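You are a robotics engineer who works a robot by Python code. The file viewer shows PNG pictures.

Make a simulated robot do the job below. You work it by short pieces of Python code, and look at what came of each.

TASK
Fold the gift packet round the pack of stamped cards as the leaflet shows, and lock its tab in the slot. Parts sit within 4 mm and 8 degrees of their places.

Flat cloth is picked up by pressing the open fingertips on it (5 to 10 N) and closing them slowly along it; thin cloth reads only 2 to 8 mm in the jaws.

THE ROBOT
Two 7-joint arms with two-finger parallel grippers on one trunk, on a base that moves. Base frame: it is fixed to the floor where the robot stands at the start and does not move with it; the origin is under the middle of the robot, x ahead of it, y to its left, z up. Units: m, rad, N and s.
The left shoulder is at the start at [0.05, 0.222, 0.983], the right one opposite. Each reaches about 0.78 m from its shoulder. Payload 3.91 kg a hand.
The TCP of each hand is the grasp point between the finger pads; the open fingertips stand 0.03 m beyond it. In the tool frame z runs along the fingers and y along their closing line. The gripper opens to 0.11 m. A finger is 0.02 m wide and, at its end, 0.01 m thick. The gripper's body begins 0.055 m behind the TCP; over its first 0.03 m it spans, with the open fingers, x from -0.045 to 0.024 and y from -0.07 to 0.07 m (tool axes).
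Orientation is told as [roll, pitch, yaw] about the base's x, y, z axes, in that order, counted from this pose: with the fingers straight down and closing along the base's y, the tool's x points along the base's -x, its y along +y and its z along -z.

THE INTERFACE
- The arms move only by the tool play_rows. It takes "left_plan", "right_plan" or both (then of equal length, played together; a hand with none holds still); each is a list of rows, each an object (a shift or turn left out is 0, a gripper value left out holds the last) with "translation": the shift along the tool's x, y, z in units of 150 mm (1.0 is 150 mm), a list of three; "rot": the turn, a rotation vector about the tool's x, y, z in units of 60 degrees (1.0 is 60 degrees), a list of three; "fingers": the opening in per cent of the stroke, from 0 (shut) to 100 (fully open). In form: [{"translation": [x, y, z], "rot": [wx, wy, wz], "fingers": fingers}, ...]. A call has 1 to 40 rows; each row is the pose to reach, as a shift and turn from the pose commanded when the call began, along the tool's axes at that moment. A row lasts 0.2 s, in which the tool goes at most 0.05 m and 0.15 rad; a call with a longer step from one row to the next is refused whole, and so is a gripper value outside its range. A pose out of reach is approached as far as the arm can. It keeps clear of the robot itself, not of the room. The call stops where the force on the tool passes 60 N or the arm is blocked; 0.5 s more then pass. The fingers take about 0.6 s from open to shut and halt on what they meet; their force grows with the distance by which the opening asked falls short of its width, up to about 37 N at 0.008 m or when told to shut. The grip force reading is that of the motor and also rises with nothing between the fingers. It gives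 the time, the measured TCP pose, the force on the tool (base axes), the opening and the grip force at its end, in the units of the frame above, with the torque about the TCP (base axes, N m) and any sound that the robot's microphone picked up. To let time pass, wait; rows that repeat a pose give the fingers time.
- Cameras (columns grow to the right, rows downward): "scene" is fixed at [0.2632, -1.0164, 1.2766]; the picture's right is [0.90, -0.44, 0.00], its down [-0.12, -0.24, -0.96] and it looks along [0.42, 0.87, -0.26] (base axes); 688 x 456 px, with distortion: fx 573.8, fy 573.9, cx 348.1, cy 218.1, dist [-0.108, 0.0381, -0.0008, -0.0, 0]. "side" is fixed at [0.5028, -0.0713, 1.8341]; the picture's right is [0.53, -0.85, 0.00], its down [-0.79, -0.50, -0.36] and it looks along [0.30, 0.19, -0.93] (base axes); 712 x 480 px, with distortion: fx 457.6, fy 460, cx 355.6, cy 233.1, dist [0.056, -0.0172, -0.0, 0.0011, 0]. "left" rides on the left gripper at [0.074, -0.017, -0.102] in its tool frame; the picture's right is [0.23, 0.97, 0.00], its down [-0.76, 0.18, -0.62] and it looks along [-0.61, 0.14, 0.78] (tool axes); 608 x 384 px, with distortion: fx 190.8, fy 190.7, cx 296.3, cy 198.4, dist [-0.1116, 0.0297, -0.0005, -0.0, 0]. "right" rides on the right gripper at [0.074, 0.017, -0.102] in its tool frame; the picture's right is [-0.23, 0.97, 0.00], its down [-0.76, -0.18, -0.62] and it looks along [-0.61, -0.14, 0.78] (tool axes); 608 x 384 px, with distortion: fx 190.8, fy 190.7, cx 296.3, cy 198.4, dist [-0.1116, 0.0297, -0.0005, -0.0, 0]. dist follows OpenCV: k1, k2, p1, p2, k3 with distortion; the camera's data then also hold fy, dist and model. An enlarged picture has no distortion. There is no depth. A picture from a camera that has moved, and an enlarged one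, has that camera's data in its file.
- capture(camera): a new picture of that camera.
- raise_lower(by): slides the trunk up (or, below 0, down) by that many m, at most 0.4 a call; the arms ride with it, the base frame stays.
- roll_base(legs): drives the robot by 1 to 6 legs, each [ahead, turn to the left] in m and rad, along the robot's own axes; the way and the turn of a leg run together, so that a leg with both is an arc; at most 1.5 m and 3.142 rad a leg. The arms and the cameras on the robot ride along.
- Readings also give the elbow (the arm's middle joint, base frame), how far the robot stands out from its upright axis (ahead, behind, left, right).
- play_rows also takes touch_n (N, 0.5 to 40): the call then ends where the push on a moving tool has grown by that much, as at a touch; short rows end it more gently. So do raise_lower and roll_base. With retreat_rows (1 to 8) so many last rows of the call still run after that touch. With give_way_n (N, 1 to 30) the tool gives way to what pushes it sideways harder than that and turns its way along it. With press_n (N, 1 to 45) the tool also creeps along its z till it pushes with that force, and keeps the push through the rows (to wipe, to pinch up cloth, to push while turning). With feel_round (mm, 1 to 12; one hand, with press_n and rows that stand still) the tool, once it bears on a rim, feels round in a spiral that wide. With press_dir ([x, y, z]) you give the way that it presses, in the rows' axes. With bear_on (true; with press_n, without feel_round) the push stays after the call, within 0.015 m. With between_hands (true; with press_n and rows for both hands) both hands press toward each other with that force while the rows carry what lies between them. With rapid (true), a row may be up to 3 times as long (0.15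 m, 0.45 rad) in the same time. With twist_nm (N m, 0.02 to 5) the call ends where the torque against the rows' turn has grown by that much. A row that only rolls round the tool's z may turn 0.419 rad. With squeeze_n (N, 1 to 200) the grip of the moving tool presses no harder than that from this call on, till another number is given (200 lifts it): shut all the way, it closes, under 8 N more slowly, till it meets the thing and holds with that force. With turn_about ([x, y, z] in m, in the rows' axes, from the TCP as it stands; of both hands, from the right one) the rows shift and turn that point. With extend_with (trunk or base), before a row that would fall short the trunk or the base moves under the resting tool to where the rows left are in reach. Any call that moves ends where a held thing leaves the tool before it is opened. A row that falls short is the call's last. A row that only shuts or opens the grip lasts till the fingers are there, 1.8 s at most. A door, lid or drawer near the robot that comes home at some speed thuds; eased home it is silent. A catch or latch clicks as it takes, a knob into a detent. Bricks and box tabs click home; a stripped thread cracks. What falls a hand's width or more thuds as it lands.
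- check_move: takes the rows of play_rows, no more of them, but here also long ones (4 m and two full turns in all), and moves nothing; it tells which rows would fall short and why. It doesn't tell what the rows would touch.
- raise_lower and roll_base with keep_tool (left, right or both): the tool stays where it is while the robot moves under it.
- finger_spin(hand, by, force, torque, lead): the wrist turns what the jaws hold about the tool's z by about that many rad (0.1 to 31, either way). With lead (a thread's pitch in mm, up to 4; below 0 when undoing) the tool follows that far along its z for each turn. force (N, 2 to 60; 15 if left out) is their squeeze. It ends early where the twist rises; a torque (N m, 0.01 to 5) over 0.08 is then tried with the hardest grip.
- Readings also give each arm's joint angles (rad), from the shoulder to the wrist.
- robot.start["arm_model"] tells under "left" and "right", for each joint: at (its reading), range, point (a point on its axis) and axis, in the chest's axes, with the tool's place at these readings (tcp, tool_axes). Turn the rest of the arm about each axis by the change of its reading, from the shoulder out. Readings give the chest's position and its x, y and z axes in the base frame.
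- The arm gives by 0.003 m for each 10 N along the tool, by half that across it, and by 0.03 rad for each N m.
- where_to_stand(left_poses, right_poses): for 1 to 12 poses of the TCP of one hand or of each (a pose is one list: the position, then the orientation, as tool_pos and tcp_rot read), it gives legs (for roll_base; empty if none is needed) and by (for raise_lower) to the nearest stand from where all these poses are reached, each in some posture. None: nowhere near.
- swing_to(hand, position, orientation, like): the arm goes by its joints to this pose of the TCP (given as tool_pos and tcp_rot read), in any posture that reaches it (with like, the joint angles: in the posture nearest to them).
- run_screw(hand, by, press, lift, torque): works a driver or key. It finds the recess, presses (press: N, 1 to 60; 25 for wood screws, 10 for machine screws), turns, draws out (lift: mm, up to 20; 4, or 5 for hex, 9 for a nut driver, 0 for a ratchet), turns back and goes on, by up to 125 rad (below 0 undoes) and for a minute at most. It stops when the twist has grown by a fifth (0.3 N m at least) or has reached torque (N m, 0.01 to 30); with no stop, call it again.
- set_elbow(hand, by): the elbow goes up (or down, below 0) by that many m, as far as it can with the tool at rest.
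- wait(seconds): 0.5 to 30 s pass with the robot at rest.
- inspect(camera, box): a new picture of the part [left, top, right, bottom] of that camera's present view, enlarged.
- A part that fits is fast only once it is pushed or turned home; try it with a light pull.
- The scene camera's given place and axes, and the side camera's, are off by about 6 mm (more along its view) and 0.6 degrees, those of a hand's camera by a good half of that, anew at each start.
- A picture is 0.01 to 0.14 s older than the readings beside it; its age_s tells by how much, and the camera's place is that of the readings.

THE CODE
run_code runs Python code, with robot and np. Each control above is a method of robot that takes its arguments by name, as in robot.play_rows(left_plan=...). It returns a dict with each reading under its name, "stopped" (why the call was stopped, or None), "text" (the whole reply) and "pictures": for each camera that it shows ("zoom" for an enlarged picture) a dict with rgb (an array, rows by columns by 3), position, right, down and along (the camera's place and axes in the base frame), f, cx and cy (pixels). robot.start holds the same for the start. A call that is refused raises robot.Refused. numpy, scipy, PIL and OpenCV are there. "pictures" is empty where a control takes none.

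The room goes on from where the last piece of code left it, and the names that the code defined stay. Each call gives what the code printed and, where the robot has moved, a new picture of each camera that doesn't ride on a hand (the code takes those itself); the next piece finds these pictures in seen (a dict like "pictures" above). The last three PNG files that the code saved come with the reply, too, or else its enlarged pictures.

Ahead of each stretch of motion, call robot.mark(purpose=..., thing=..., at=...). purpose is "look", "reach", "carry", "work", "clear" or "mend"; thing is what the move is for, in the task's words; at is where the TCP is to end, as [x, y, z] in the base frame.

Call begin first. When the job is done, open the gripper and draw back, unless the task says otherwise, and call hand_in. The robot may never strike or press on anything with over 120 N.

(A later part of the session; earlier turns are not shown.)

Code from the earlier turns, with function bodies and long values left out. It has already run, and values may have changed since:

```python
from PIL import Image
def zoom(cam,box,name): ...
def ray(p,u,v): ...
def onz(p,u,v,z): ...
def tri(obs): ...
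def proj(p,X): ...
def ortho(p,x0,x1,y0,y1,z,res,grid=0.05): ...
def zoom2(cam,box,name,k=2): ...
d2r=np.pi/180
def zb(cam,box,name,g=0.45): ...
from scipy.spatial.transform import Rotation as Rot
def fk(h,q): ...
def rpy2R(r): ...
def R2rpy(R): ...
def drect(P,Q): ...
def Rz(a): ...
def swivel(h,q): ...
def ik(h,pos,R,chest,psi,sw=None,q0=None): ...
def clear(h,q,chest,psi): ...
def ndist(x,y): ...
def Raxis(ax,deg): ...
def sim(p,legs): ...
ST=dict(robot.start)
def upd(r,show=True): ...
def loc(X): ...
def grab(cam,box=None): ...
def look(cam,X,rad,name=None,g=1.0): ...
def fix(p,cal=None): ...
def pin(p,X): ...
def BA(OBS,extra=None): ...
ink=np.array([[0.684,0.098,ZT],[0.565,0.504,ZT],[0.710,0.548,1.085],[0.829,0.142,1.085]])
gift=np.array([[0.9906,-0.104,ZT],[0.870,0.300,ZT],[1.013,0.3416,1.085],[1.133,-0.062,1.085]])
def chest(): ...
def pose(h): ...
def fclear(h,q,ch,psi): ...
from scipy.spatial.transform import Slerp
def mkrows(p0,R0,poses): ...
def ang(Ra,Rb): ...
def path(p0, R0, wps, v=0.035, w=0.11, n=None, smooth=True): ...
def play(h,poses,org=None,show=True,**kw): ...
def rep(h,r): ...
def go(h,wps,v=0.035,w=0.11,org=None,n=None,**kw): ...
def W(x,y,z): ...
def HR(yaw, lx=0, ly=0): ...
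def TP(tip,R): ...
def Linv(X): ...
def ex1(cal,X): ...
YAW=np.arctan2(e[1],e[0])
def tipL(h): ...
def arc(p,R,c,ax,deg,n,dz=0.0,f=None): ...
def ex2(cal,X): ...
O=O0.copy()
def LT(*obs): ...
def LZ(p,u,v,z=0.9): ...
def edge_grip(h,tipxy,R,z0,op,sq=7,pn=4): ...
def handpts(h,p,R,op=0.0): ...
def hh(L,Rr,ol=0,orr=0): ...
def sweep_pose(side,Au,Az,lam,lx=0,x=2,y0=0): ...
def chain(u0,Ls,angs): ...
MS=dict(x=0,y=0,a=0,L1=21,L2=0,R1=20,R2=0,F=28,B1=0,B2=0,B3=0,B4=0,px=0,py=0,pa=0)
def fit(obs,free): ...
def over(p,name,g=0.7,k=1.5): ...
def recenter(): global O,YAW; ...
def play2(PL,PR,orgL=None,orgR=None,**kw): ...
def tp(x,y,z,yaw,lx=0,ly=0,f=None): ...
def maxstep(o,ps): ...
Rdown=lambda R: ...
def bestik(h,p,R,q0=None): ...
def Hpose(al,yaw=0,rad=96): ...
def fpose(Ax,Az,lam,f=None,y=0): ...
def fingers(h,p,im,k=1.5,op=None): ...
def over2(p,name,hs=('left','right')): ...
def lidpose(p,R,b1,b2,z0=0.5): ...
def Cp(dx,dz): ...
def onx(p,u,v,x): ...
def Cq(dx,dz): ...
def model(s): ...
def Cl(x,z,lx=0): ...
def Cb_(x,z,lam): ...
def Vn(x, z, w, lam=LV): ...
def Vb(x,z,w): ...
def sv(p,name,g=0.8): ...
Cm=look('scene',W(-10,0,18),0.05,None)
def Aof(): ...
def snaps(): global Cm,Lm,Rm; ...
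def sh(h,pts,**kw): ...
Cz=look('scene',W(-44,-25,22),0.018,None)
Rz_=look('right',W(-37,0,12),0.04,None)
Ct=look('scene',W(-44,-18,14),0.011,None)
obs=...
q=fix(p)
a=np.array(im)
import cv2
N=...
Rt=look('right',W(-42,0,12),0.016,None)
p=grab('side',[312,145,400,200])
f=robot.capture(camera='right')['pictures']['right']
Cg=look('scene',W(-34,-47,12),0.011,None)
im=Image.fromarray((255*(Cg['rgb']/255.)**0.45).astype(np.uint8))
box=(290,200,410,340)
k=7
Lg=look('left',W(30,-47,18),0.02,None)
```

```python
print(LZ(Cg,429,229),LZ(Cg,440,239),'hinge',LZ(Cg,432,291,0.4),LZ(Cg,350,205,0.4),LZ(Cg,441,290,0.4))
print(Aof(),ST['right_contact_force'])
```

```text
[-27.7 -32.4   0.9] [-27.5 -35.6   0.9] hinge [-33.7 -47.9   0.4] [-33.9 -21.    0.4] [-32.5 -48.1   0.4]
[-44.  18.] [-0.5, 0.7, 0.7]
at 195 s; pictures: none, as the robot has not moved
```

```python
p,R=pose('right'); d=Rz(YAW)@np.array([1,0,-0.14]); d/=np.linalg.norm(d)
robot.mark(purpose='mend',thing='tab of the gift packet into its slot',at=[float(v) for v in p+d*0.011])
r=upd(robot.play_rows(right_plan=[{}]*10,press_n=9,press_dir=[float(v) for v in R.T@d],bear_on=True),False); rep('right',r); print(Aof(),tipL('right'),tipL('left'),ST['left_contact_force'])
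snaps(); snaps(); Cz=look('scene',W(-44,-25,22),0.018,None); sv(Cz,'cz.png',0.5); Rz_=look('right',W(-35,0,12),0.04,None); sv(Rz_,'rz.png',0.45); sv(Cm,'c.png',0.6)
```

```text
right t 197.6 stop None pos [0.6608, -0.1259, 0.859] rpy [  0.1 -28.9  -3.8] F [-6.5, 0.1, -0.1] M [0.03, 0.16, -0.01] w 0.0155 g 0.0 elbow [0.7707, -0.2941, 1.138] q [1.281, -0.164, -2.157, 1.937, -2.328, 1.635, -0.538]
   ["right joints allow a turn about the tool's z of: [4.014, -2.618]", 'heard: click']
[-34.6  16.6] ('tip', array([-43.4,  -0.9,  11.8]), 'lean x,y', array([-27.67,  -0.22]), 'y axis', array([-0.006,  1.   ,  0.001])) ('tip', array([25.8, -2. , 26.5]), 'lean x,y', array([16.55, -0.25]), 'y axis', array([-0.957,  0.011,  0.289])) [4.6, 0.0, 5.6]
at 198 s; pictures: scene, side, cz.png, rz.png, c.png
```

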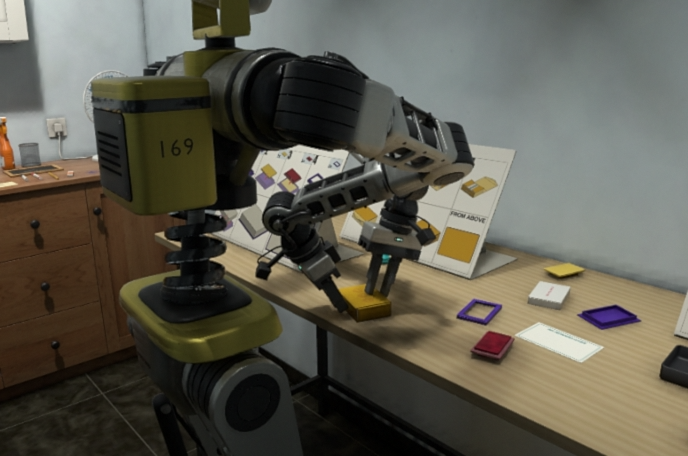

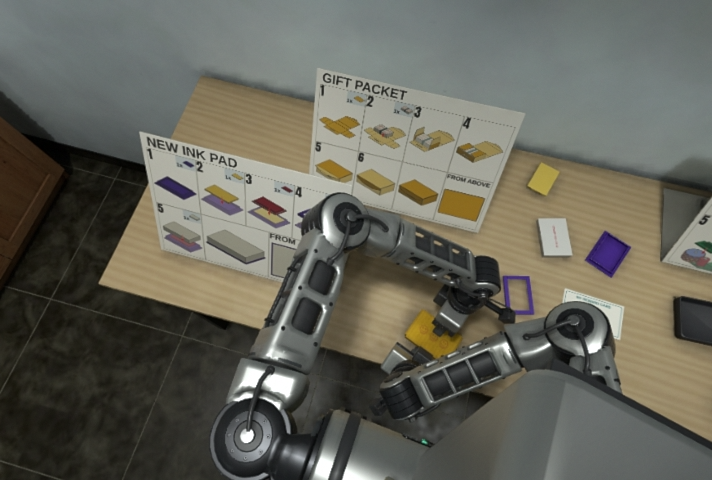

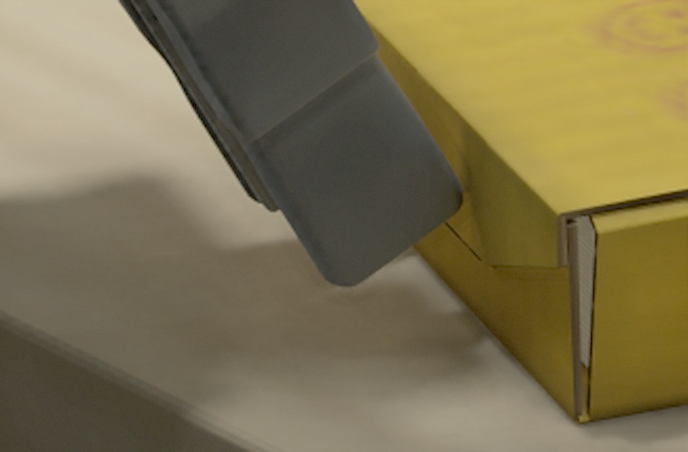

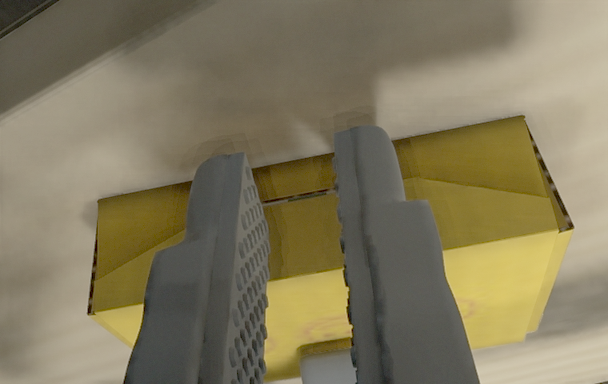

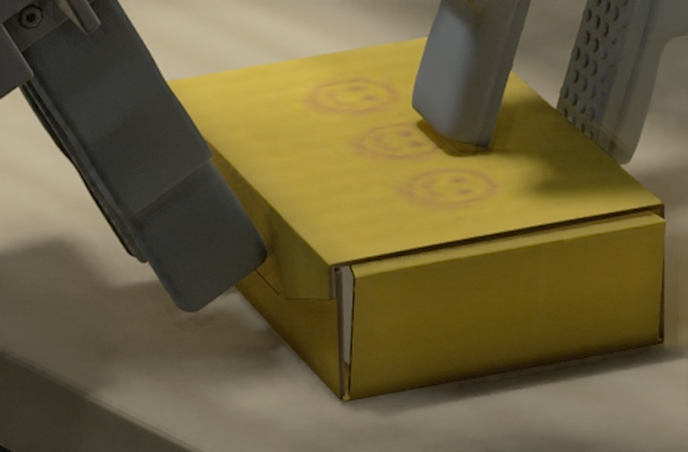

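```python
p,R=pose('right')
robot.mark(purpose='work',thing='set the crease of the lip of the gift packet',at=[float(v) for v in p])
r=upd(robot.wait(seconds=4),False); rep('right',r); print(Aof(),ST['left_contact_force'])
p,R=pose('right')
robot.mark(purpose='clear',thing='lip of the gift packet',at=[float(v) for v in p+Rz(YAW)@np.array([-6,0,0])/1000])
r=sh('right',[(-1,0),(-2.2,0),(-3.6,0),(-5,0),(-6.4,0),(-7.8,0),(-9,0),(-10,0)]); print(Aof(),tipL('right'),tipL('left'),ST['left_contact_force'])
snaps(); snaps(); Cz=look('scene',W(-44,-25,22),0.018,None); sv(Cz,'cz.png',0.5); Rz_=look('right',W(-35,0,12),0.04,None); sv(Rz_,'rz.png',0.45); sv(Cm,'c.png',0.6)
```

```text
right t 201.6 stop None pos [0.6633, -0.1246, 0.8582] rpy [  0.  -28.7  -3.9] F [-8.8, 0.7, -0.1] M [0.04, 0.18, -0.02] w 0.0155 g 0.1 elbow [0.7724, -0.2933, 1.1371] q [1.283, -0.159, -2.157, 1.932, -2.328, 1.625, -0.546]
[-32.2  15.8] [7.5, 0.2, 3.6]
right t 203.7 stop None pos [0.6593, -0.1245, 0.8578] rpy [  0.1 -29.5  -4. ] F [0.0, 0.4, -0.6] M [-0.01, 0.0, -0.01] w 0.0155 g 0.0 elbow [0.7659, -0.2902, 1.1301] q [1.272, -0.178, -2.164, 1.934, -2.334, 1.649, -0.524]
   ["right joints allow a turn about the tool's z of: [4.014, -2.618]"]
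[-36.   15.7] ('tip', array([-44.7,   0.4,  10.8]), 'lean x,y', array([-28.17,  -0.17]), 'y axis', array([-0.004,  1.   ,  0.001])) ('tip', array([23.8, -1.8, 25.4]), 'lean x,y', array([16.93, -0.04]), 'y axis', array([-0.955,  0.012,  0.296])) [1.8, 0.6, 2.3]
at 204 s; pictures: scene, side, cz.png, rz.png, c.png
```

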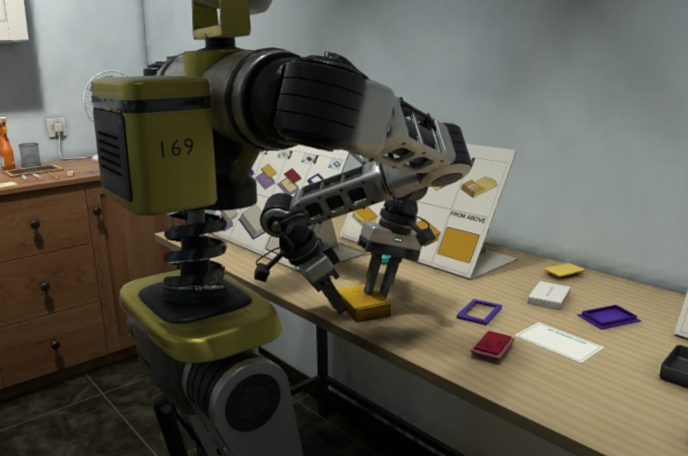

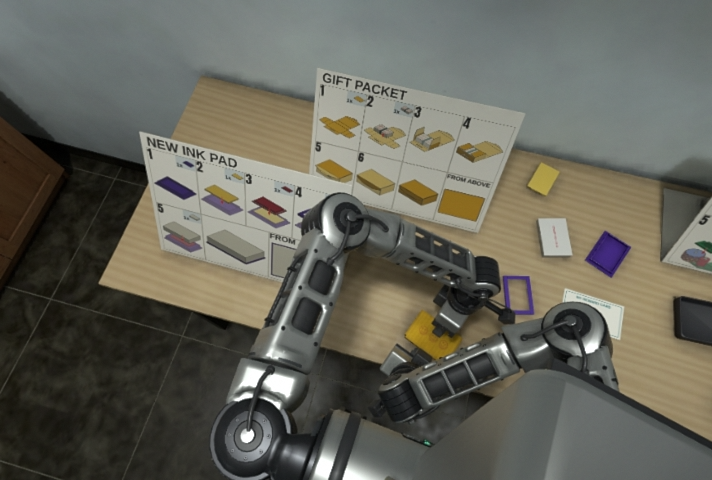

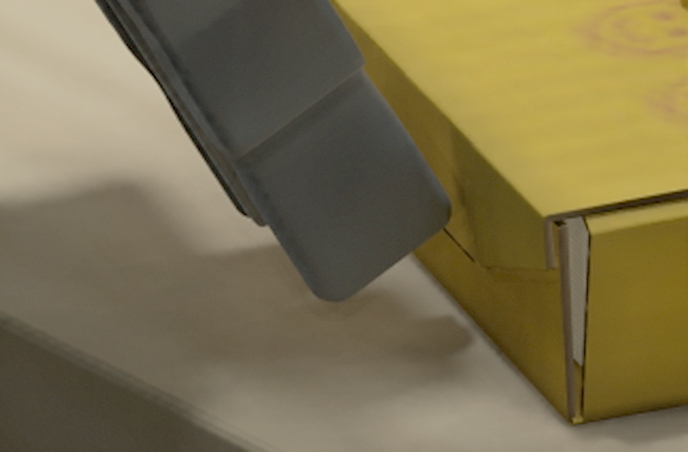

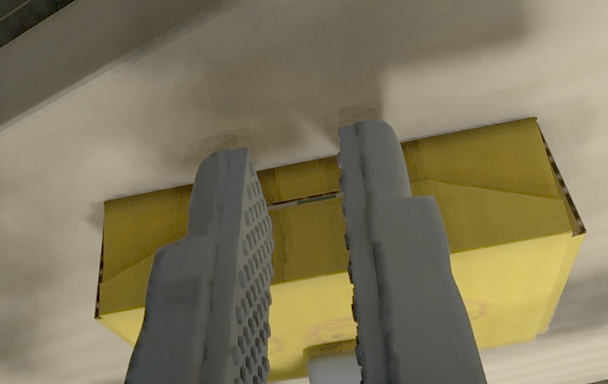

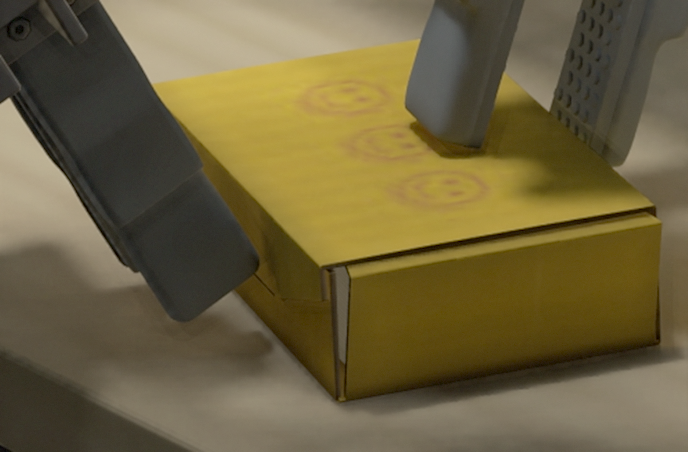

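```python
p,R=pose('right')
robot.mark(purpose='clear',thing='lip of the gift packet',at=[float(v) for v in p+Rz(YAW)@np.array([-14,0,2])/1000])
r=sh('right',[(-1.5,0),(-4.5,0.4),(-8.5,1),(-12,1.6),(-14,2)]); print(Aof(),tipL('right'),tipL('left'),ST['left_contact_force'])
snaps(); snaps(); Cz=look('scene',W(-44,-25,22),0.018,None); sv(Cz,'cz.png',0.5); Rz_=look('right',W(-35,0,12),0.045,None); sv(Rz_,'rz.png',0.45); sv(Cm,'c.png',0.6)
```

```text
right t 204.9 stop None pos [0.6446, -0.1238, 0.8592] rpy [  0.1 -29.5  -4. ] F [-0.1, 1.3, 0.4] M [-0.01, 0.05, 0.02] w 0.0155 g 0.0 elbow [0.7649, -0.2799, 1.1315] q [1.255, -0.208, -2.164, 1.941, -2.328, 1.679, -0.496]
   ["right joints allow a turn about the tool's z of: [4.014, 0.0]"]
[-50.7  17.1] ('tip', array([-59.4,   0. ,  12.2]), 'lean x,y', array([-28.17,  -0.17]), 'y axis', array([-0.004,  1.   ,  0.001])) ('tip', array([23.7, -1.7, 25.4]), 'lean x,y', array([16.93, -0.04]), 'y axis', array([-0.955,  0.012,  0.296])) [1.5, -0.2, 2.8]
at 205 s; pictures: scene, side, cz.png, rz.png, c.png
```

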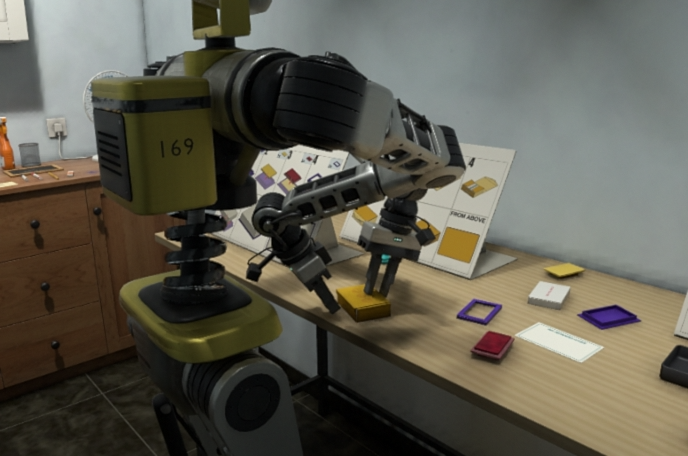

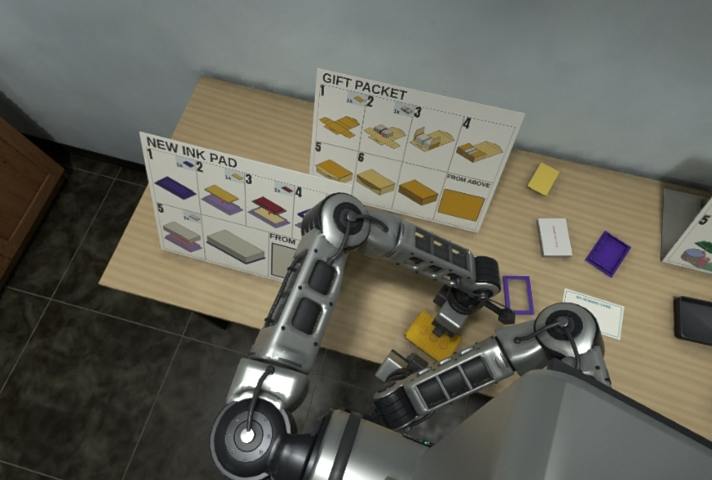

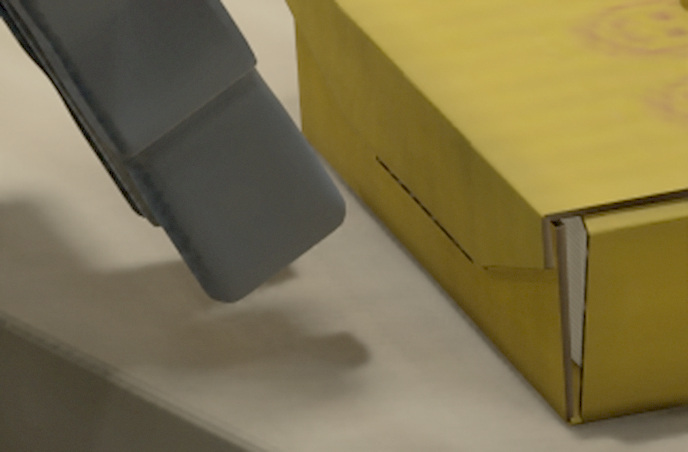

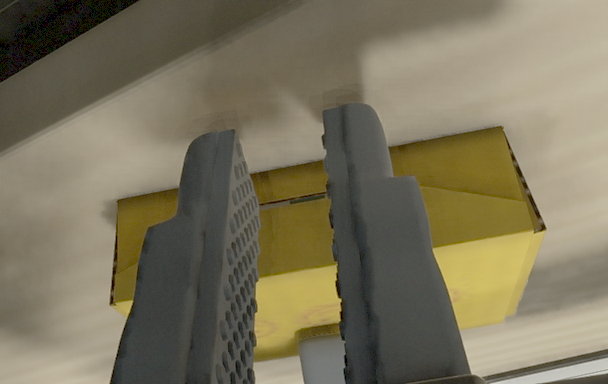

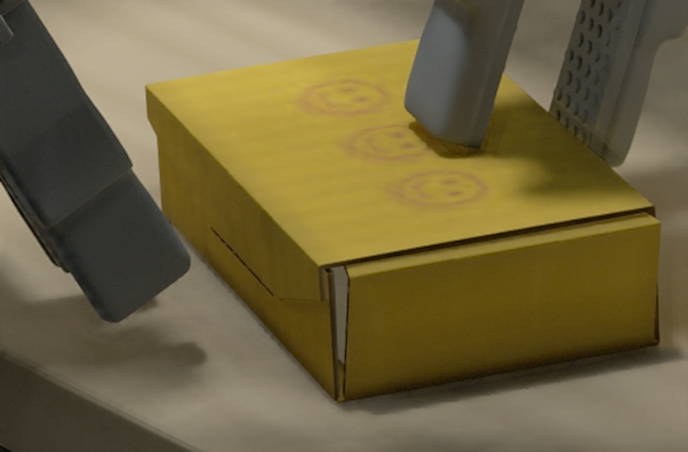

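```python
MS.update(B3=90,F=86,B4=90)
obs=[('RhF',Cm,345,399),('FhR',Cm,338,401),('RhB',Cm,655,344),('BhR',Cm,659,343),('RkB',Cm,661,222),('RkF',Cm,351,279),('BkR',Cm,654,208),('BlR',Cm,321,268),('BlL',Cm,146,86),('FtR',Cm,329,274),('BcR',Cm,324,301),
('FhR',Rz_,118,200),('FhL',Rz_,501,127),('LkF',Rz_,546,230),('BlL',Rz_,533,233),('BlR',Rz_,113,306)]
fit(obs,['x','y','a','R1','L1','F','B1','B2','B3']); recenter()
s=robot.start; print({k:s[k] for k in s if 'tool_pos' in k or 'tcp_rot' in k or 'chest' in k or 'joint ang' in k})
```

```text
{'x': 0.9, 'y': -0.1, 'a': -0.2, 'R1': 83.0, 'L1': 80.5, 'F': 85.0, 'B1': 93.7, 'B2': 86.2, 'B3': 92.6} res mm [0.1 0.6 0.5 0.8 0.3 0.3 1.1 0.9 0.7 0.6 0.2 0.5 1.2 0.7 1.2 0.9]
O [ 0.7194 -0.1293] yaw -4.384439739927875
{'left_tool_pos': [0.3782, 0.1448, 1.0522], 'left_tcp_rot': [0.0, 0.0, 0.003], 'left_joint angles': [2.08, 0.616, -1.353, 1.662, -1.066, 2.011, -1.93], 'right_tool_pos': [0.4646, -0.2435, 1.058], 'right_tcp_rot': [0.001, -0.002, 0.0], 'right_joint angles': [2.164, 0.677, -1.609, 1.293, -1.196, 2.011, -2.45], 'chest position': [0.0005, -0.0009, 0.9833], 'chest axes': [[1.0, 0.0, 0.0], [0.0, 1.0, 0.0], [0.0, 0.0, 1.0]]}
at 205 s; pictures: none, as the robot has not moved
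```

```python
print(ink,gift)
pL,RL=pose('left'); qL=np.array(ST['left_joint angles'])
pR,RR=pose('right'); qR=np.array(ST['right_joint angles'])
G=tp(0,0,3,0,-8,0); G2=(G[0]+np.array([0.05,0.03,0]),G[1])
for endp,yaw in (((0.74,0.04,1.08),25),((0.72,0.06,1.10),20),((0.70,0.05,1.08),30),((0.76,0.03,1.06),40)):
    Re=rpy2R([0,0,yaw*d2r])
    P=path(pL,RL,[(pL+[0.002,0,0.035],RL,None),(pL+[0,0.04,0.13],Slerp([0,1],Rot.from_matrix([RL,Re]))(0.4).as_matrix(),None),(np.array(endp),Re,0.11)],v=0.04,w=0.12)
    q=qL.copy(); cl=[]; sw=swivel('left',qL)
    for p_,R_,_ in P:
        q,e1,e2=ik('left',p_,R_,*chest(),sw,q); cl.append(min(clear('left',q,*chest())[0].values()))
    print(endp,yaw,len(P),'min clear',min(cl),'end q',q.round(2),e1,'hh',min(hh(w,(pR,RR),0.11,0.11) for w in P),hh(P[-1],G2,0.11,0.1))
    print('  ',robot.check_move(left_plan=mkrows(pL,RL,P))['text'][:300])
print(robot.check_move(right_plan=mkrows(pR,RR,[G,G2,(G2[0]+[-0.03,-0.06,0.16],G2[1])]))['text'])
```

```text
[[0.684  0.098  0.8192]
 [0.565  0.504  0.8192]
 [0.71   0.548  1.085 ]
 [0.829  0.142  1.085 ]] [[ 0.9906 -0.104   0.8192]
 [ 0.87    0.3     0.8192]
 [ 1.013   0.3416  1.085 ]
 [ 1.133  -0.062   1.085 ]]
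(0.74, 0.04, 1.08) 25 12 min clear 0.094 end q [ 2.09  0.82 -2.04  2.12 -1.3   1.34 -1.74] 2.761752394999261e-08 hh 0.026 0.033
   every row is in reach
(0.72, 0.06, 1.1) 20 13 min clear 0.111 end q [ 2.22  0.91 -2.1   2.18 -1.25  1.37 -1.88] 3.8123993818215357e-08 hh 0.027 0.047
   left hand would fall short: row 6 (row 6: the arm would meet the other arm; short by 0.028 m and 0.122 rad; another posture of the arm reaches the last pose; with extend_with the robot looks for a place from which the rows are in reach)
(0.7, 0.05, 1.08) 30 12 min clear 0.118 end q [ 2.19  0.93 -2.11  2.27 -1.31  1.33 -1.62] 4.325024706313806e-08 hh 0.027 0.039
   every row is in reach
(0.76, 0.03, 1.06) 40 10 min clear 0.089 end q [ 2.    0.76 -2.01  2.05 -1.35  1.31 -1.47] 2.3852944119573614e-08 hh 0.025 0.047
   every row is in reach
right hand would fall short: row 2, 3 (row 2: the arm would meet the other arm; short by 0.052 m and 0.0 rad; another posture of the arm reaches the last pose; with extend_with the robot looks for a place from which the rows are in reach)
at 205 s; pictures: scene, side
```

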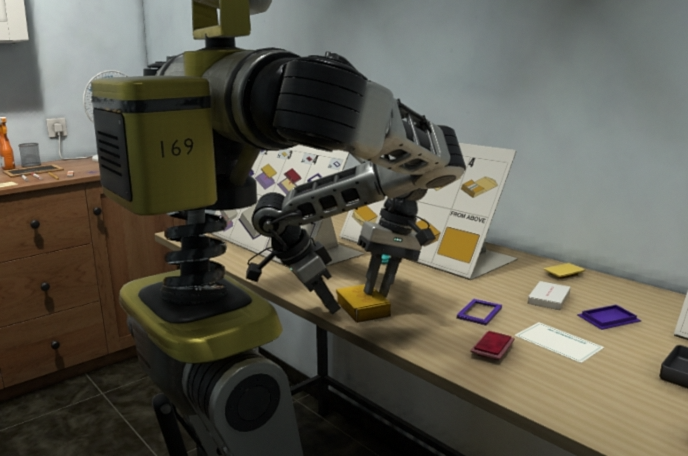

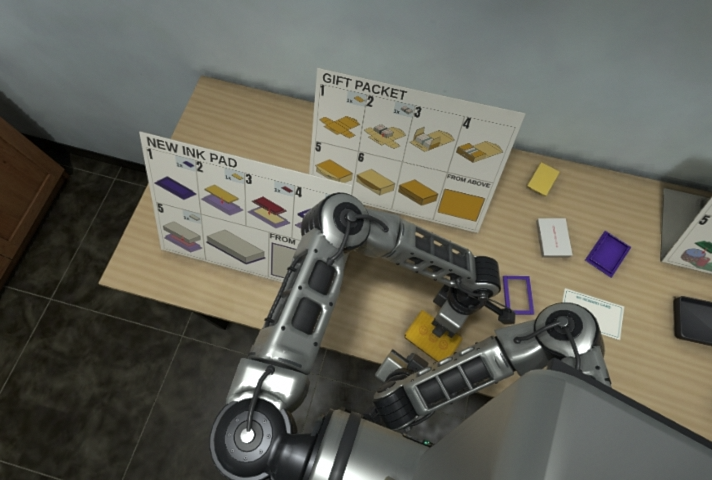

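```python
Re=rpy2R([0,0,28*d2r]); endp=np.array([0.735,0.055,1.11])
P=path(pL,RL,[(pL+[0.004,0,0.035],RL,None),(pL+[0.008,0.055,0.13],Slerp([0,1],Rot.from_matrix([RL,Re]))(0.4).as_matrix(),0.06),(endp,Re,0.11)],v=0.036,w=0.11)
P=[(pL+[0.0008,0,0.004],RL,None)]+P
q=qL.copy(); cl=[]
for p_,R_,_ in P:
    q,e1,e2=ik('left',p_,R_,*chest(),sw,q); cl.append(min(clear('left',q,*chest())[0].values()))
c=robot.check_move(left_plan=mkrows(pL,RL,P))['text']; print(c,min(cl),min(hh(w,(pR,RR),0.11,0.016) for w in P),hh(P[-1],G2,0.11,0.1),[np.round((w[0]-pL)*1000).tolist() for w in P[:4]],[w[2] for w in P])
if 'every row' in c:
    robot.mark(purpose='clear',thing='lid of the gift packet',at=[float(v) for v in endp])
    r=play('left',P)
    snaps(); Cm=look('scene',W(-5,-10,18),0.05,None); sv(Cm,'c.png',0.6); Rz_=look('right',W(-35,0,12),0.05,None); sv(Rz_,'rz.png',0.45); Sm=look('side',W(0,0,20),0.07,None); sv(Sm,'s.png',0.7)
```

```text
every row is in reach 0.113 0.027 0.052 [[1.0, 0.0, 4.0], [2.0, 0.0, 19.0], [4.0, 6.0, 40.0], [5.0, 15.0, 61.0]] [None, None, 0.06, 0.06, 0.06, 0.06, 0.06, 0.11, 0.11, 0.11, 0.11, 0.11, 0.11, 0.11]
left t 208.2 stop None pos [0.7349, 0.0547, 1.1101] rpy [-0.1  0.1 28.1] F [-0.2, 0.2, -0.6] M [0.01, 0.0, 0.03] w 0.1101 g 0.0 elbow [0.5495, 0.2783, 1.3095] q [2.011, 0.916, -1.829, 2.112, -1.295, 1.518, -1.712]
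   ["left joints allow a turn about the tool's z of: [1.222, -4.887]"]
at 208 s; pictures: scene, side, c.png, rz.png, s.png
```

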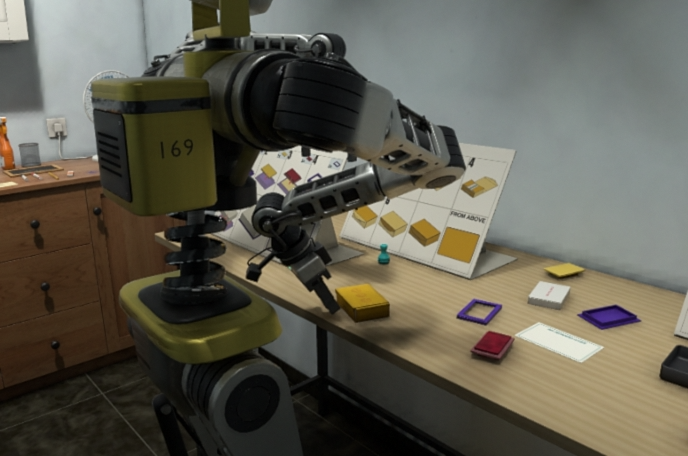

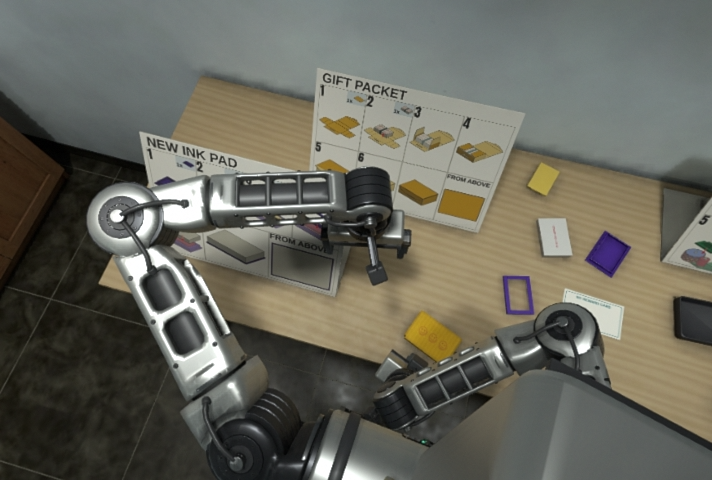

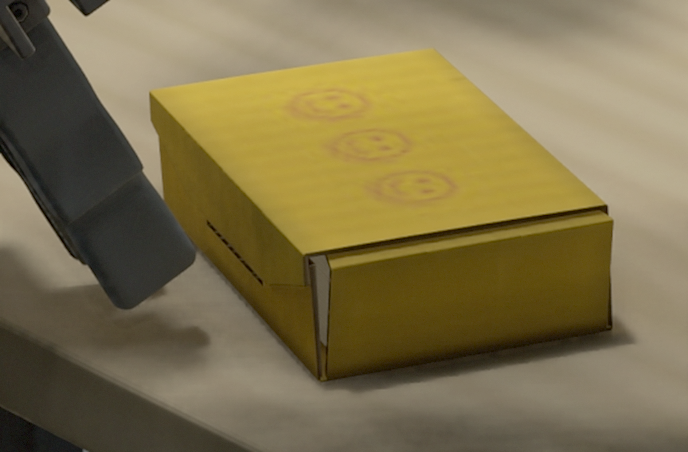

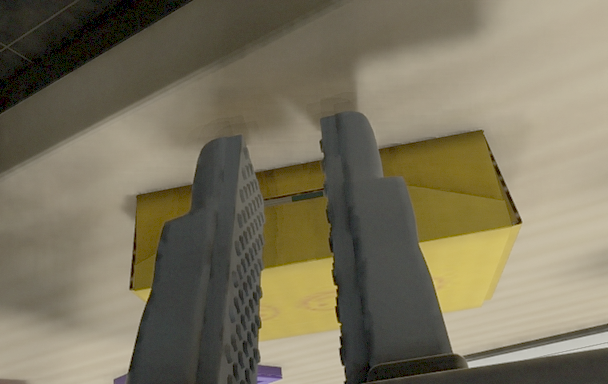

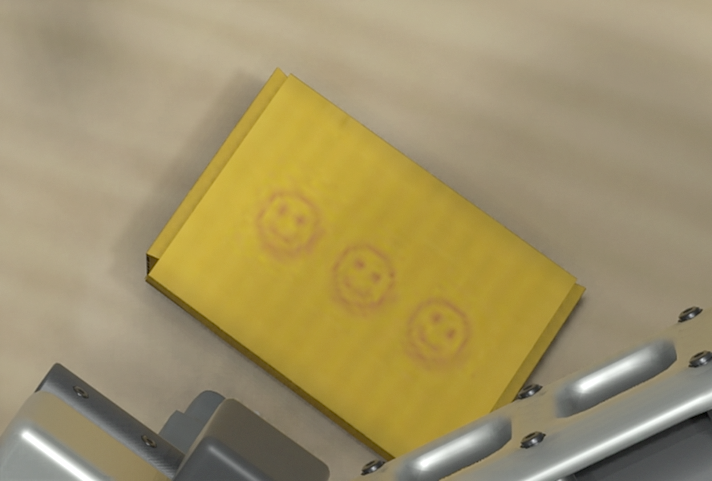

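```python
obs=[('RhF',Cm,327,379),('FhR',Cm,320,381),('RhB',Cm,607,329),('BhR',Cm,611,328),('RkB',Cm,613,220),('RkF',Cm,332,270),('BkR',Cm,607,206),('BkL',Cm,435,49),('BlR',Cm,305,256),('BlL',Cm,149,92),('FtR',Cm,312,265),('BcR',Cm,308,286),
('FhR',Rz_,137,196),('FhL',Rz_,482,131),('LkF',Rz_,521,223),('RkF',Rz_,130,290),
('LkB',Sm,278,68),('LkF',Sm,146,255),('RkB',Sm,586,289),('BkL',Sm,290,74),('BkR',Sm,577,279)]
fit(obs,['x','y','a','R1','L1','F','B1','B2','B3']); recenter(); N=model(MS); print({k:N[k].round(1) for k in ['RkF','LkF','BlR','BeR']})
yc=(N['RkF'][1]+N['LkF'][1])/2
t=tipL('right')[1]; print(t,yc)
rows=[tp(x,yc,z,0,-28,0,f) for x,z,f in [(-58.5,11.5,0.05),(-57,10.5,0.085),(-55.5,9.5,0.11),(-54,8.8,0.11),(-52,8.3,0.11),(-50.5,8,0.11),(-50,8,0.11)]]
robot.mark(purpose='reach',thing='side walls of the gift packet',at=[float(v) for v in tp(7,yc,7.5,0,-28)[0]])
r=play('right',rows); print(tipL('right'))
Rm=look('right',W(-35,0,15),0.06,None); sv(Rm,'r.png',0.5); over2(Rm,'r2.png',('right',)); Cm=look('scene',W(-20,-10,18),0.055,None); over2(Cm,'c2.png',('right',))
```

```text
{'x': -1.7, 'y': 0.3, 'a': -0.4, 'R1': 83.4, 'L1': 82.3, 'F': 85.3, 'B1': 92.4, 'B2': 87.3, 'B3': 90.2} res mm [0.3 0.8 0.3 0.7 0.1 0.5 0.6 0.9 0.8 1.3 0.6 0.7 0.3 0.9 1.1 1.2 0.5 0.7 0.6 0.2 0.3]
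O [ 0.7178 -0.1289] yaw -4.814321480447262
{'RkF': array([-32.8, -51.4,  27.3]), 'LkF': array([-32.8,  51.9,  27.3]), 'BlR': array([-36.4, -47.9,  29.6]), 'BeR': array([-36.4, -24. ,  12.6])}
[-58.3  -0.8  12.2] 0.24893403248294987
right t 209.6 stop None pos [0.6534, -0.1226, 0.8569] rpy [ -0.1 -28.1  -4.5] F [0.1, 0.2, -0.5] M [-0.04, 0.0, 0.0] w 0.11 g 0.1 elbow [0.7685, -0.2903, 1.1312] q [1.264, -0.178, -2.15, 1.927, -2.314, 1.642, -0.524]
   ["right joints allow a turn about the tool's z of: [4.014, -2.618]"]
('tip', array([-50.6,   0.9,   9.5]), 'lean x,y', array([-26.97,  -0.02]), 'y axis', array([-0.004,  1.   , -0.002]))
at 210 s; pictures: scene, side, r.png, r2.png, c2.png
```

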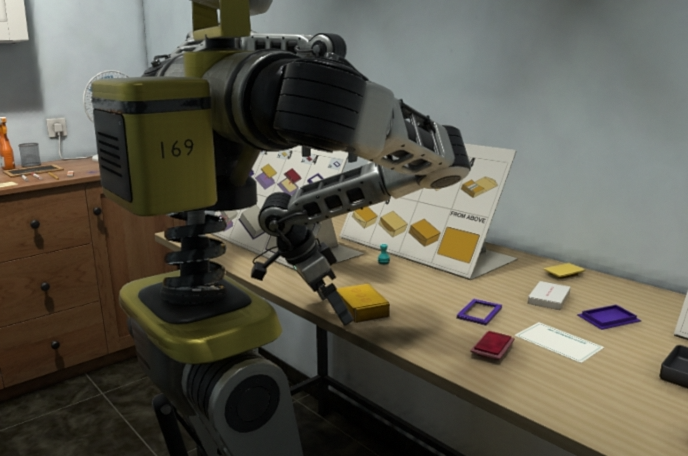

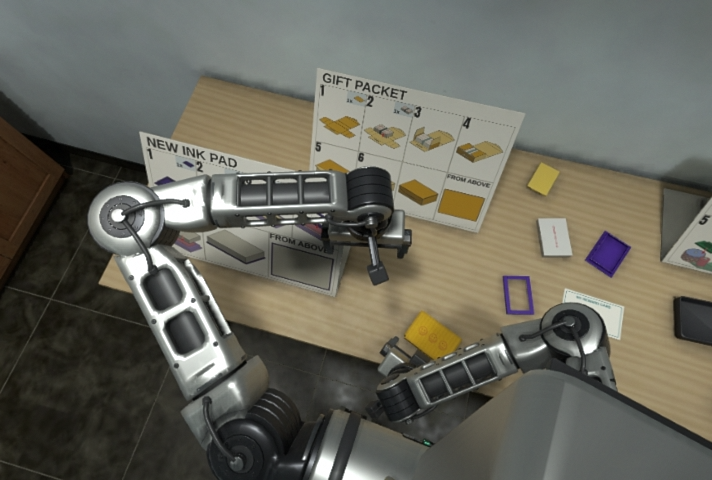

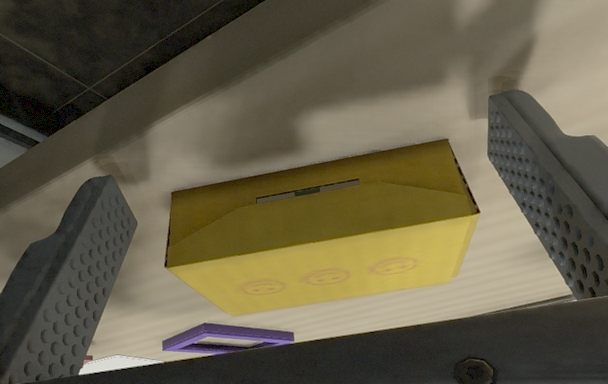

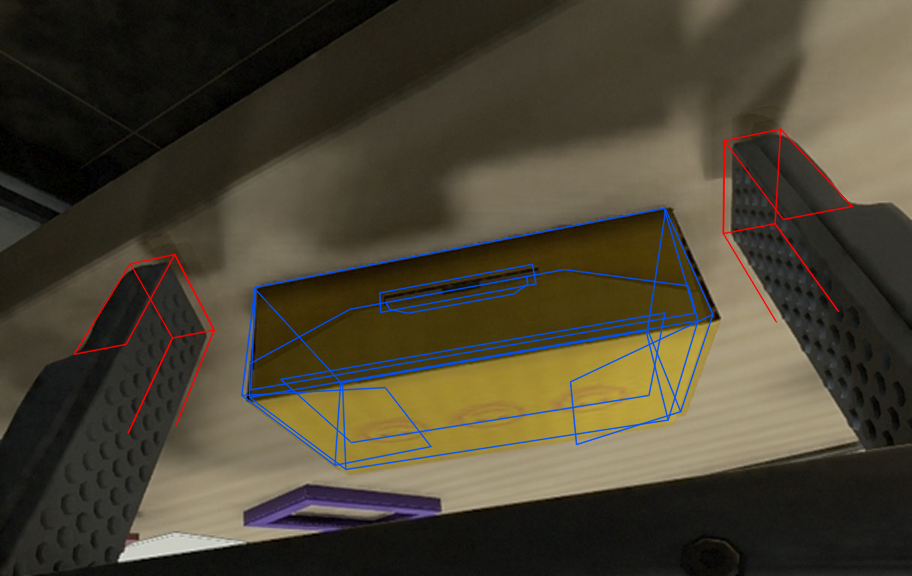

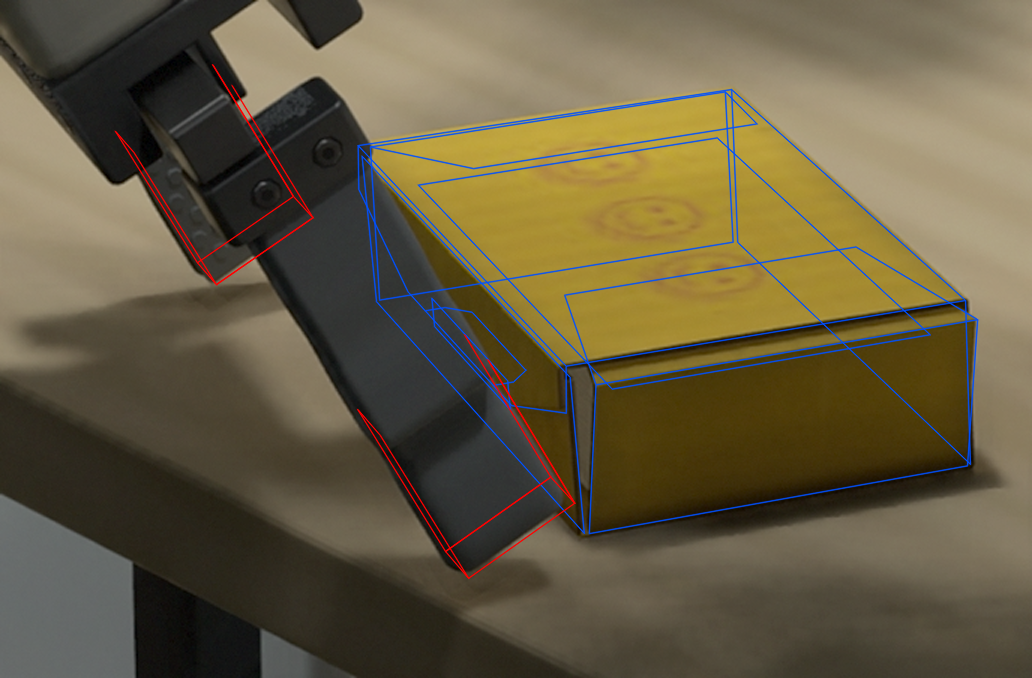

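```python
p,R=pose('right'); tgt=p+Rz(YAW)@np.array([59,0.0,-1.8])/1000
P=path(p,R,[(tgt,R,None)],v=0.011)
robot.mark(purpose='reach',thing='side walls of the gift packet',at=[float(v) for v in tgt])
r=play('right',P); print(tipL('right'))
Cm=look('scene',W(0,-10,18),0.055,None); over2(Cm,'c2.png',('right',)); Rm=look('right',W(-20,0,15),0.07,None); over2(Rm,'r2.png',('right',))
```

```text
right t 211.5 stop None pos [0.7123, -0.1267, 0.8535] rpy [ -0.3 -28.   -4.6] F [-0.1, 0.6, 0.3] M [0.03, -0.02, 0.01] w 0.11 g 0.1 elbow [0.7875, -0.3183, 1.1514] q [1.34, -0.066, -2.15, 1.883, -2.314, 1.513, -0.651]
   ["right joints allow a turn about the tool's z of: [4.189, -2.618]"]
('tip', array([8.4, 1.6, 6.1]), 'lean x,y', array([-26.86,   0.21]), 'y axis', array([-0.001,  1.   , -0.004]))
at 211 s; pictures: scene, side, c2.png, r2.png
```

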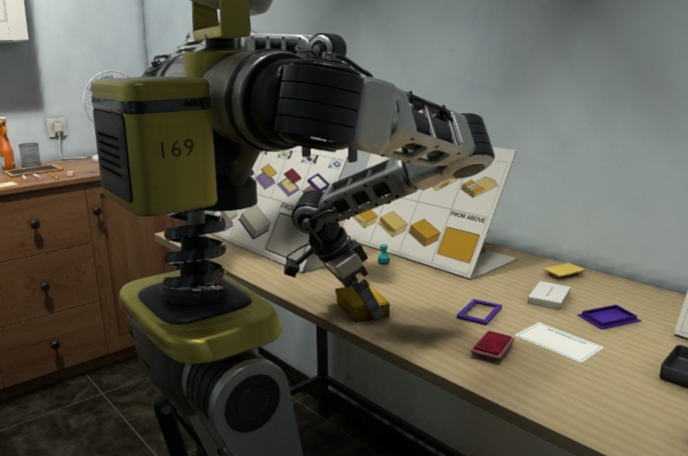

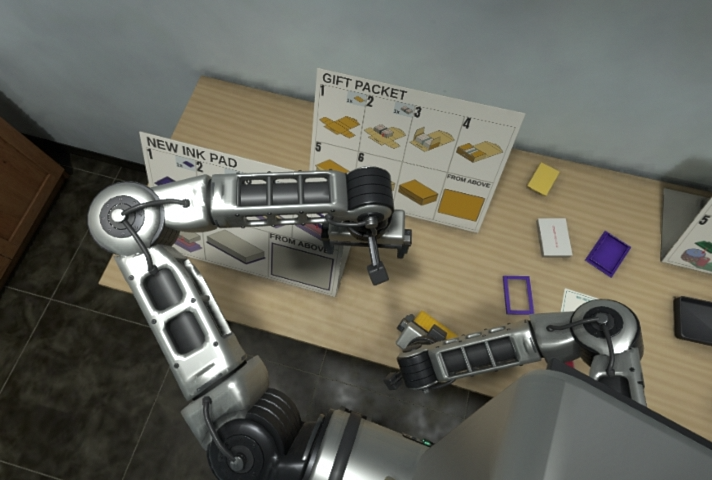

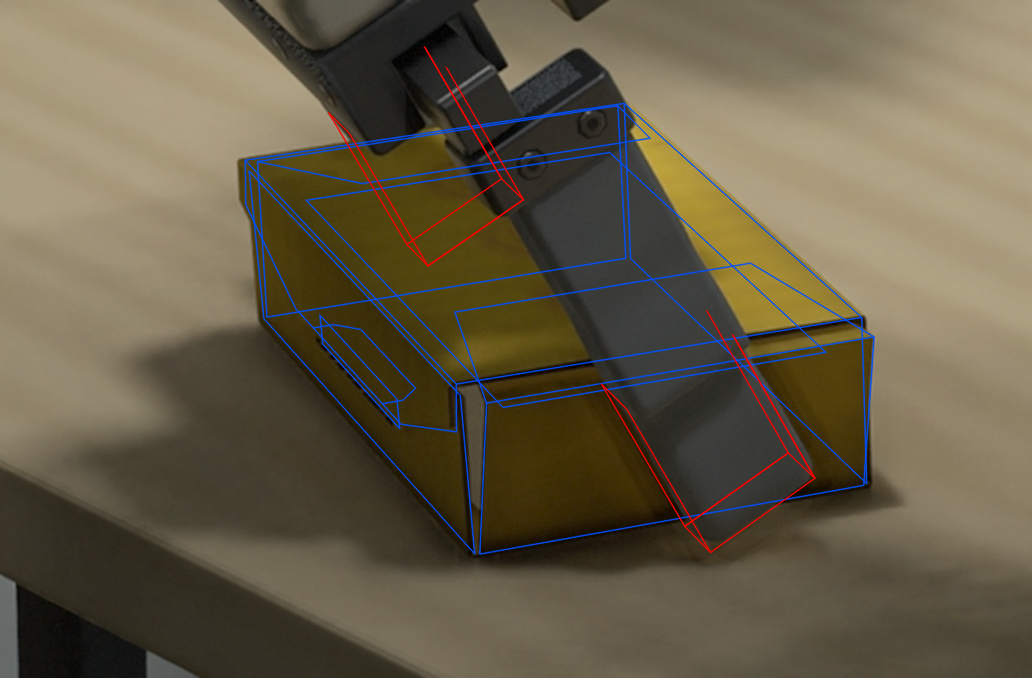

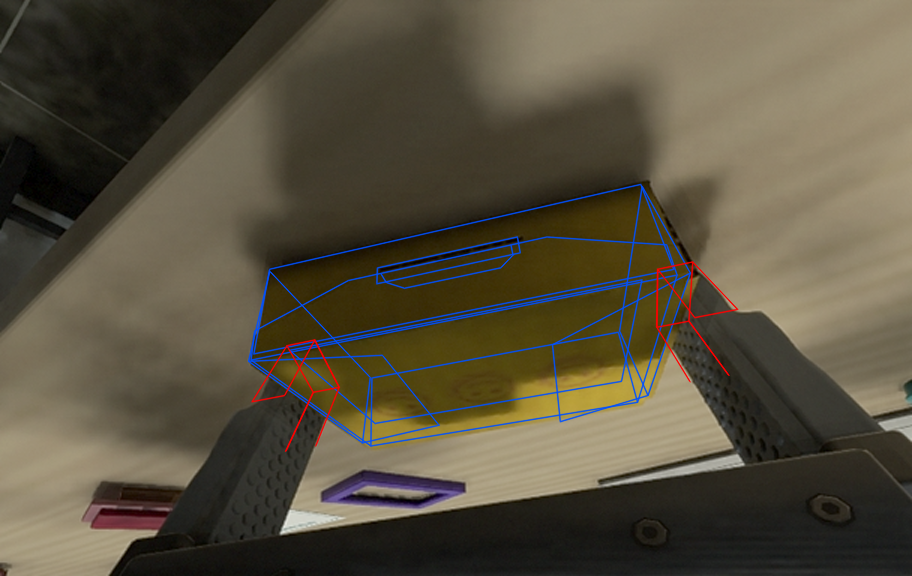

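```python
p,R=pose('right')
robot.mark(purpose='work',thing='square the side walls of the gift packet',at=[float(v) for v in p+[0,0,0.0015]])
r=play('right',[(p+[0,0,z/1000],R,f) for z,f in [(0.8,0.106),(1.5,0.102),(1.5,0.098),(1.5,0.094),(1.5,0.092),(1.5,0.092)]],squeeze_n=8); print(tipL('right'))
Cm=look('scene',W(0,-10,18),0.055,None); sv(Cm,'c.png',0.6); Rm=look('right',W(-20,0,15),0.07,None); sv(Rm,'r.png',0.45)
```

```text
right t 213.2 stop None pos [0.7126, -0.1279, 0.8556] rpy [ -0.2 -28.   -4.6] F [-0.3, 1.0, 0.0] M [-0.03, 0.02, -0.02] w 0.0988 g 9.4 elbow [0.7895, -0.3198, 1.1528] q [1.344, -0.063, -2.149, 1.888, -2.314, 1.515, -0.649]
   ["right joints allow a turn about the tool's z of: [4.189, -2.618]"]
('tip', array([8.8, 0.5, 8.2]), 'lean x,y', array([-26.86,   0.09]), 'y axis', array([-0.002,  1.   , -0.003]))
at 213 s; pictures: scene, side, c.png, r.png
```

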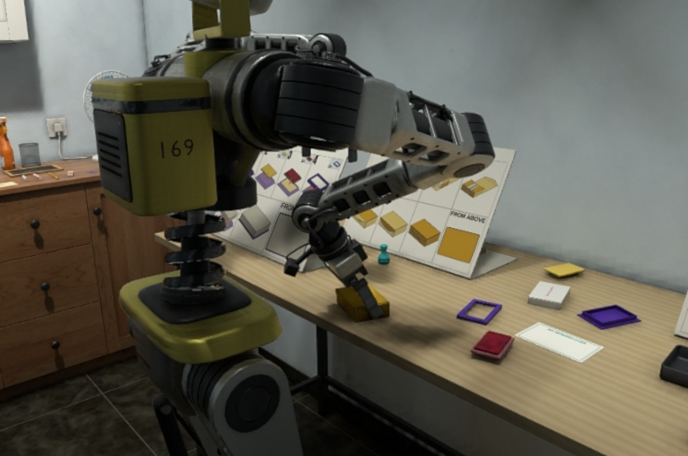

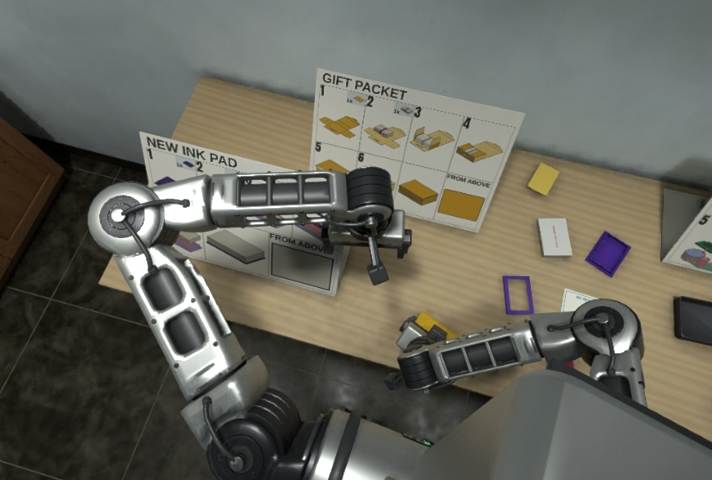

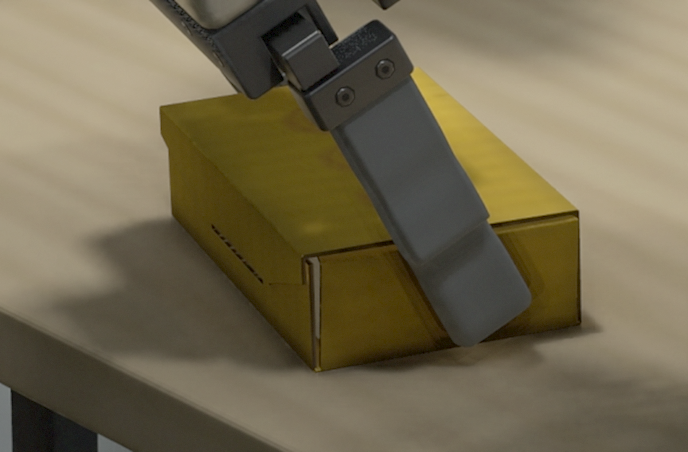

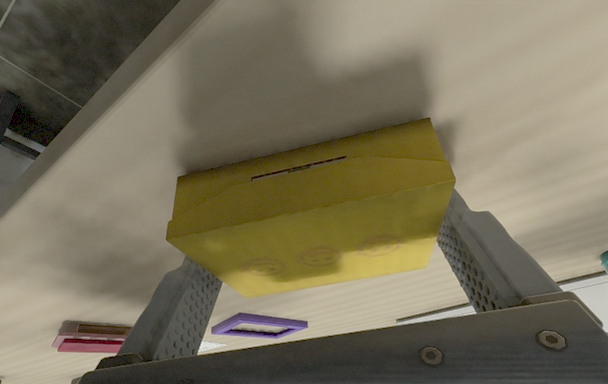

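```python
p,R=pose('right'); c0=np.array([O[0],O[1],0]); c1=np.array([0.776,-0.090,0]); Q=Rz(2.5*d2r)
pe=Q@(p-c0)+c1; Re=Q@R
P=path(p,R,[(p+[0.001,0.0007,0.009],R,None),(pe+[-0.002,-0.001,0.010],Re,None),(pe+[0,0,0.004],Re,None)],v=0.011)
c=robot.check_move(right_plan=mkrows(p,R,P))['text']; print(c,len(P),hh(pose('left'),(pe,Re),0.11,0.1))
if 'every row' in c:
    robot.mark(purpose='carry',thing='closed gift packet',at=[float(v) for v in pe])
    r=play('right',P)
    p1,R1=pose('right'); print((p1-pe)*1000)
    dz=(p1-pe)[2]+0.0025
    r=play('right',[(p1-[0,0,dz*k/7],R1,None) for k in range(1,8)],touch_n=2.0); print((pose('right')[0]-pe)*1000)
    O[:2]=c1[:2]; YAW+=2.5*d2r
    Cm=look('scene',W(0,-10,18),0.055,None); sv(Cm,'c.png',0.6); Rm=look('right',W(-20,0,15),0.07,None); sv(Rm,'r.png',0.45)
```

```text
every row is in reach 9 0.08
right t 215.3 stop None pos [0.7702, -0.0904, 0.861] rpy [ -0.1 -27.9  -2.2] F [0.7, 0.1, -1.1] M [0.02, 0.01, -0.01] w 0.0988 g 9.2 elbow [0.7913, -0.3148, 1.1656] q [1.389, -0.075, -2.101, 1.681, -2.251, 1.381, -0.873]
   ["right joints allow a turn about the tool's z of: [4.363, -2.269]"]
[-0.584  -1.1594  5.4   ]
right t 217.1 stop stopped in row 6 (right hand): the force on the tool changed by as much as was asked; the commanded pose now lies on the row's line, as far along as the tool got pos [0.771, -0.0902, 0.8556] rpy [ -0.1 -27.9  -2.2] F [-0.2, -0.3, 0.2] M [-0.03, -0.03, -0.03] w 0.0988 g 9.4 elbow [0.7913, -0.3135, 1.1616] q [1.379, -0.079, -2.11, 1.669, -2.26, 1.374, -0.873]
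   ["right joints allow a turn about the tool's z of: [4.363, -2.269]", "stopped in row 6 (right hand): the force on the tool changed by as much as was asked; the commanded pose now lies on the row's line, as far along as the tool got"]
[ 0.216  -0.9594  0.    ]
at 217 s; pictures: scene, side, c.png, r.png
```

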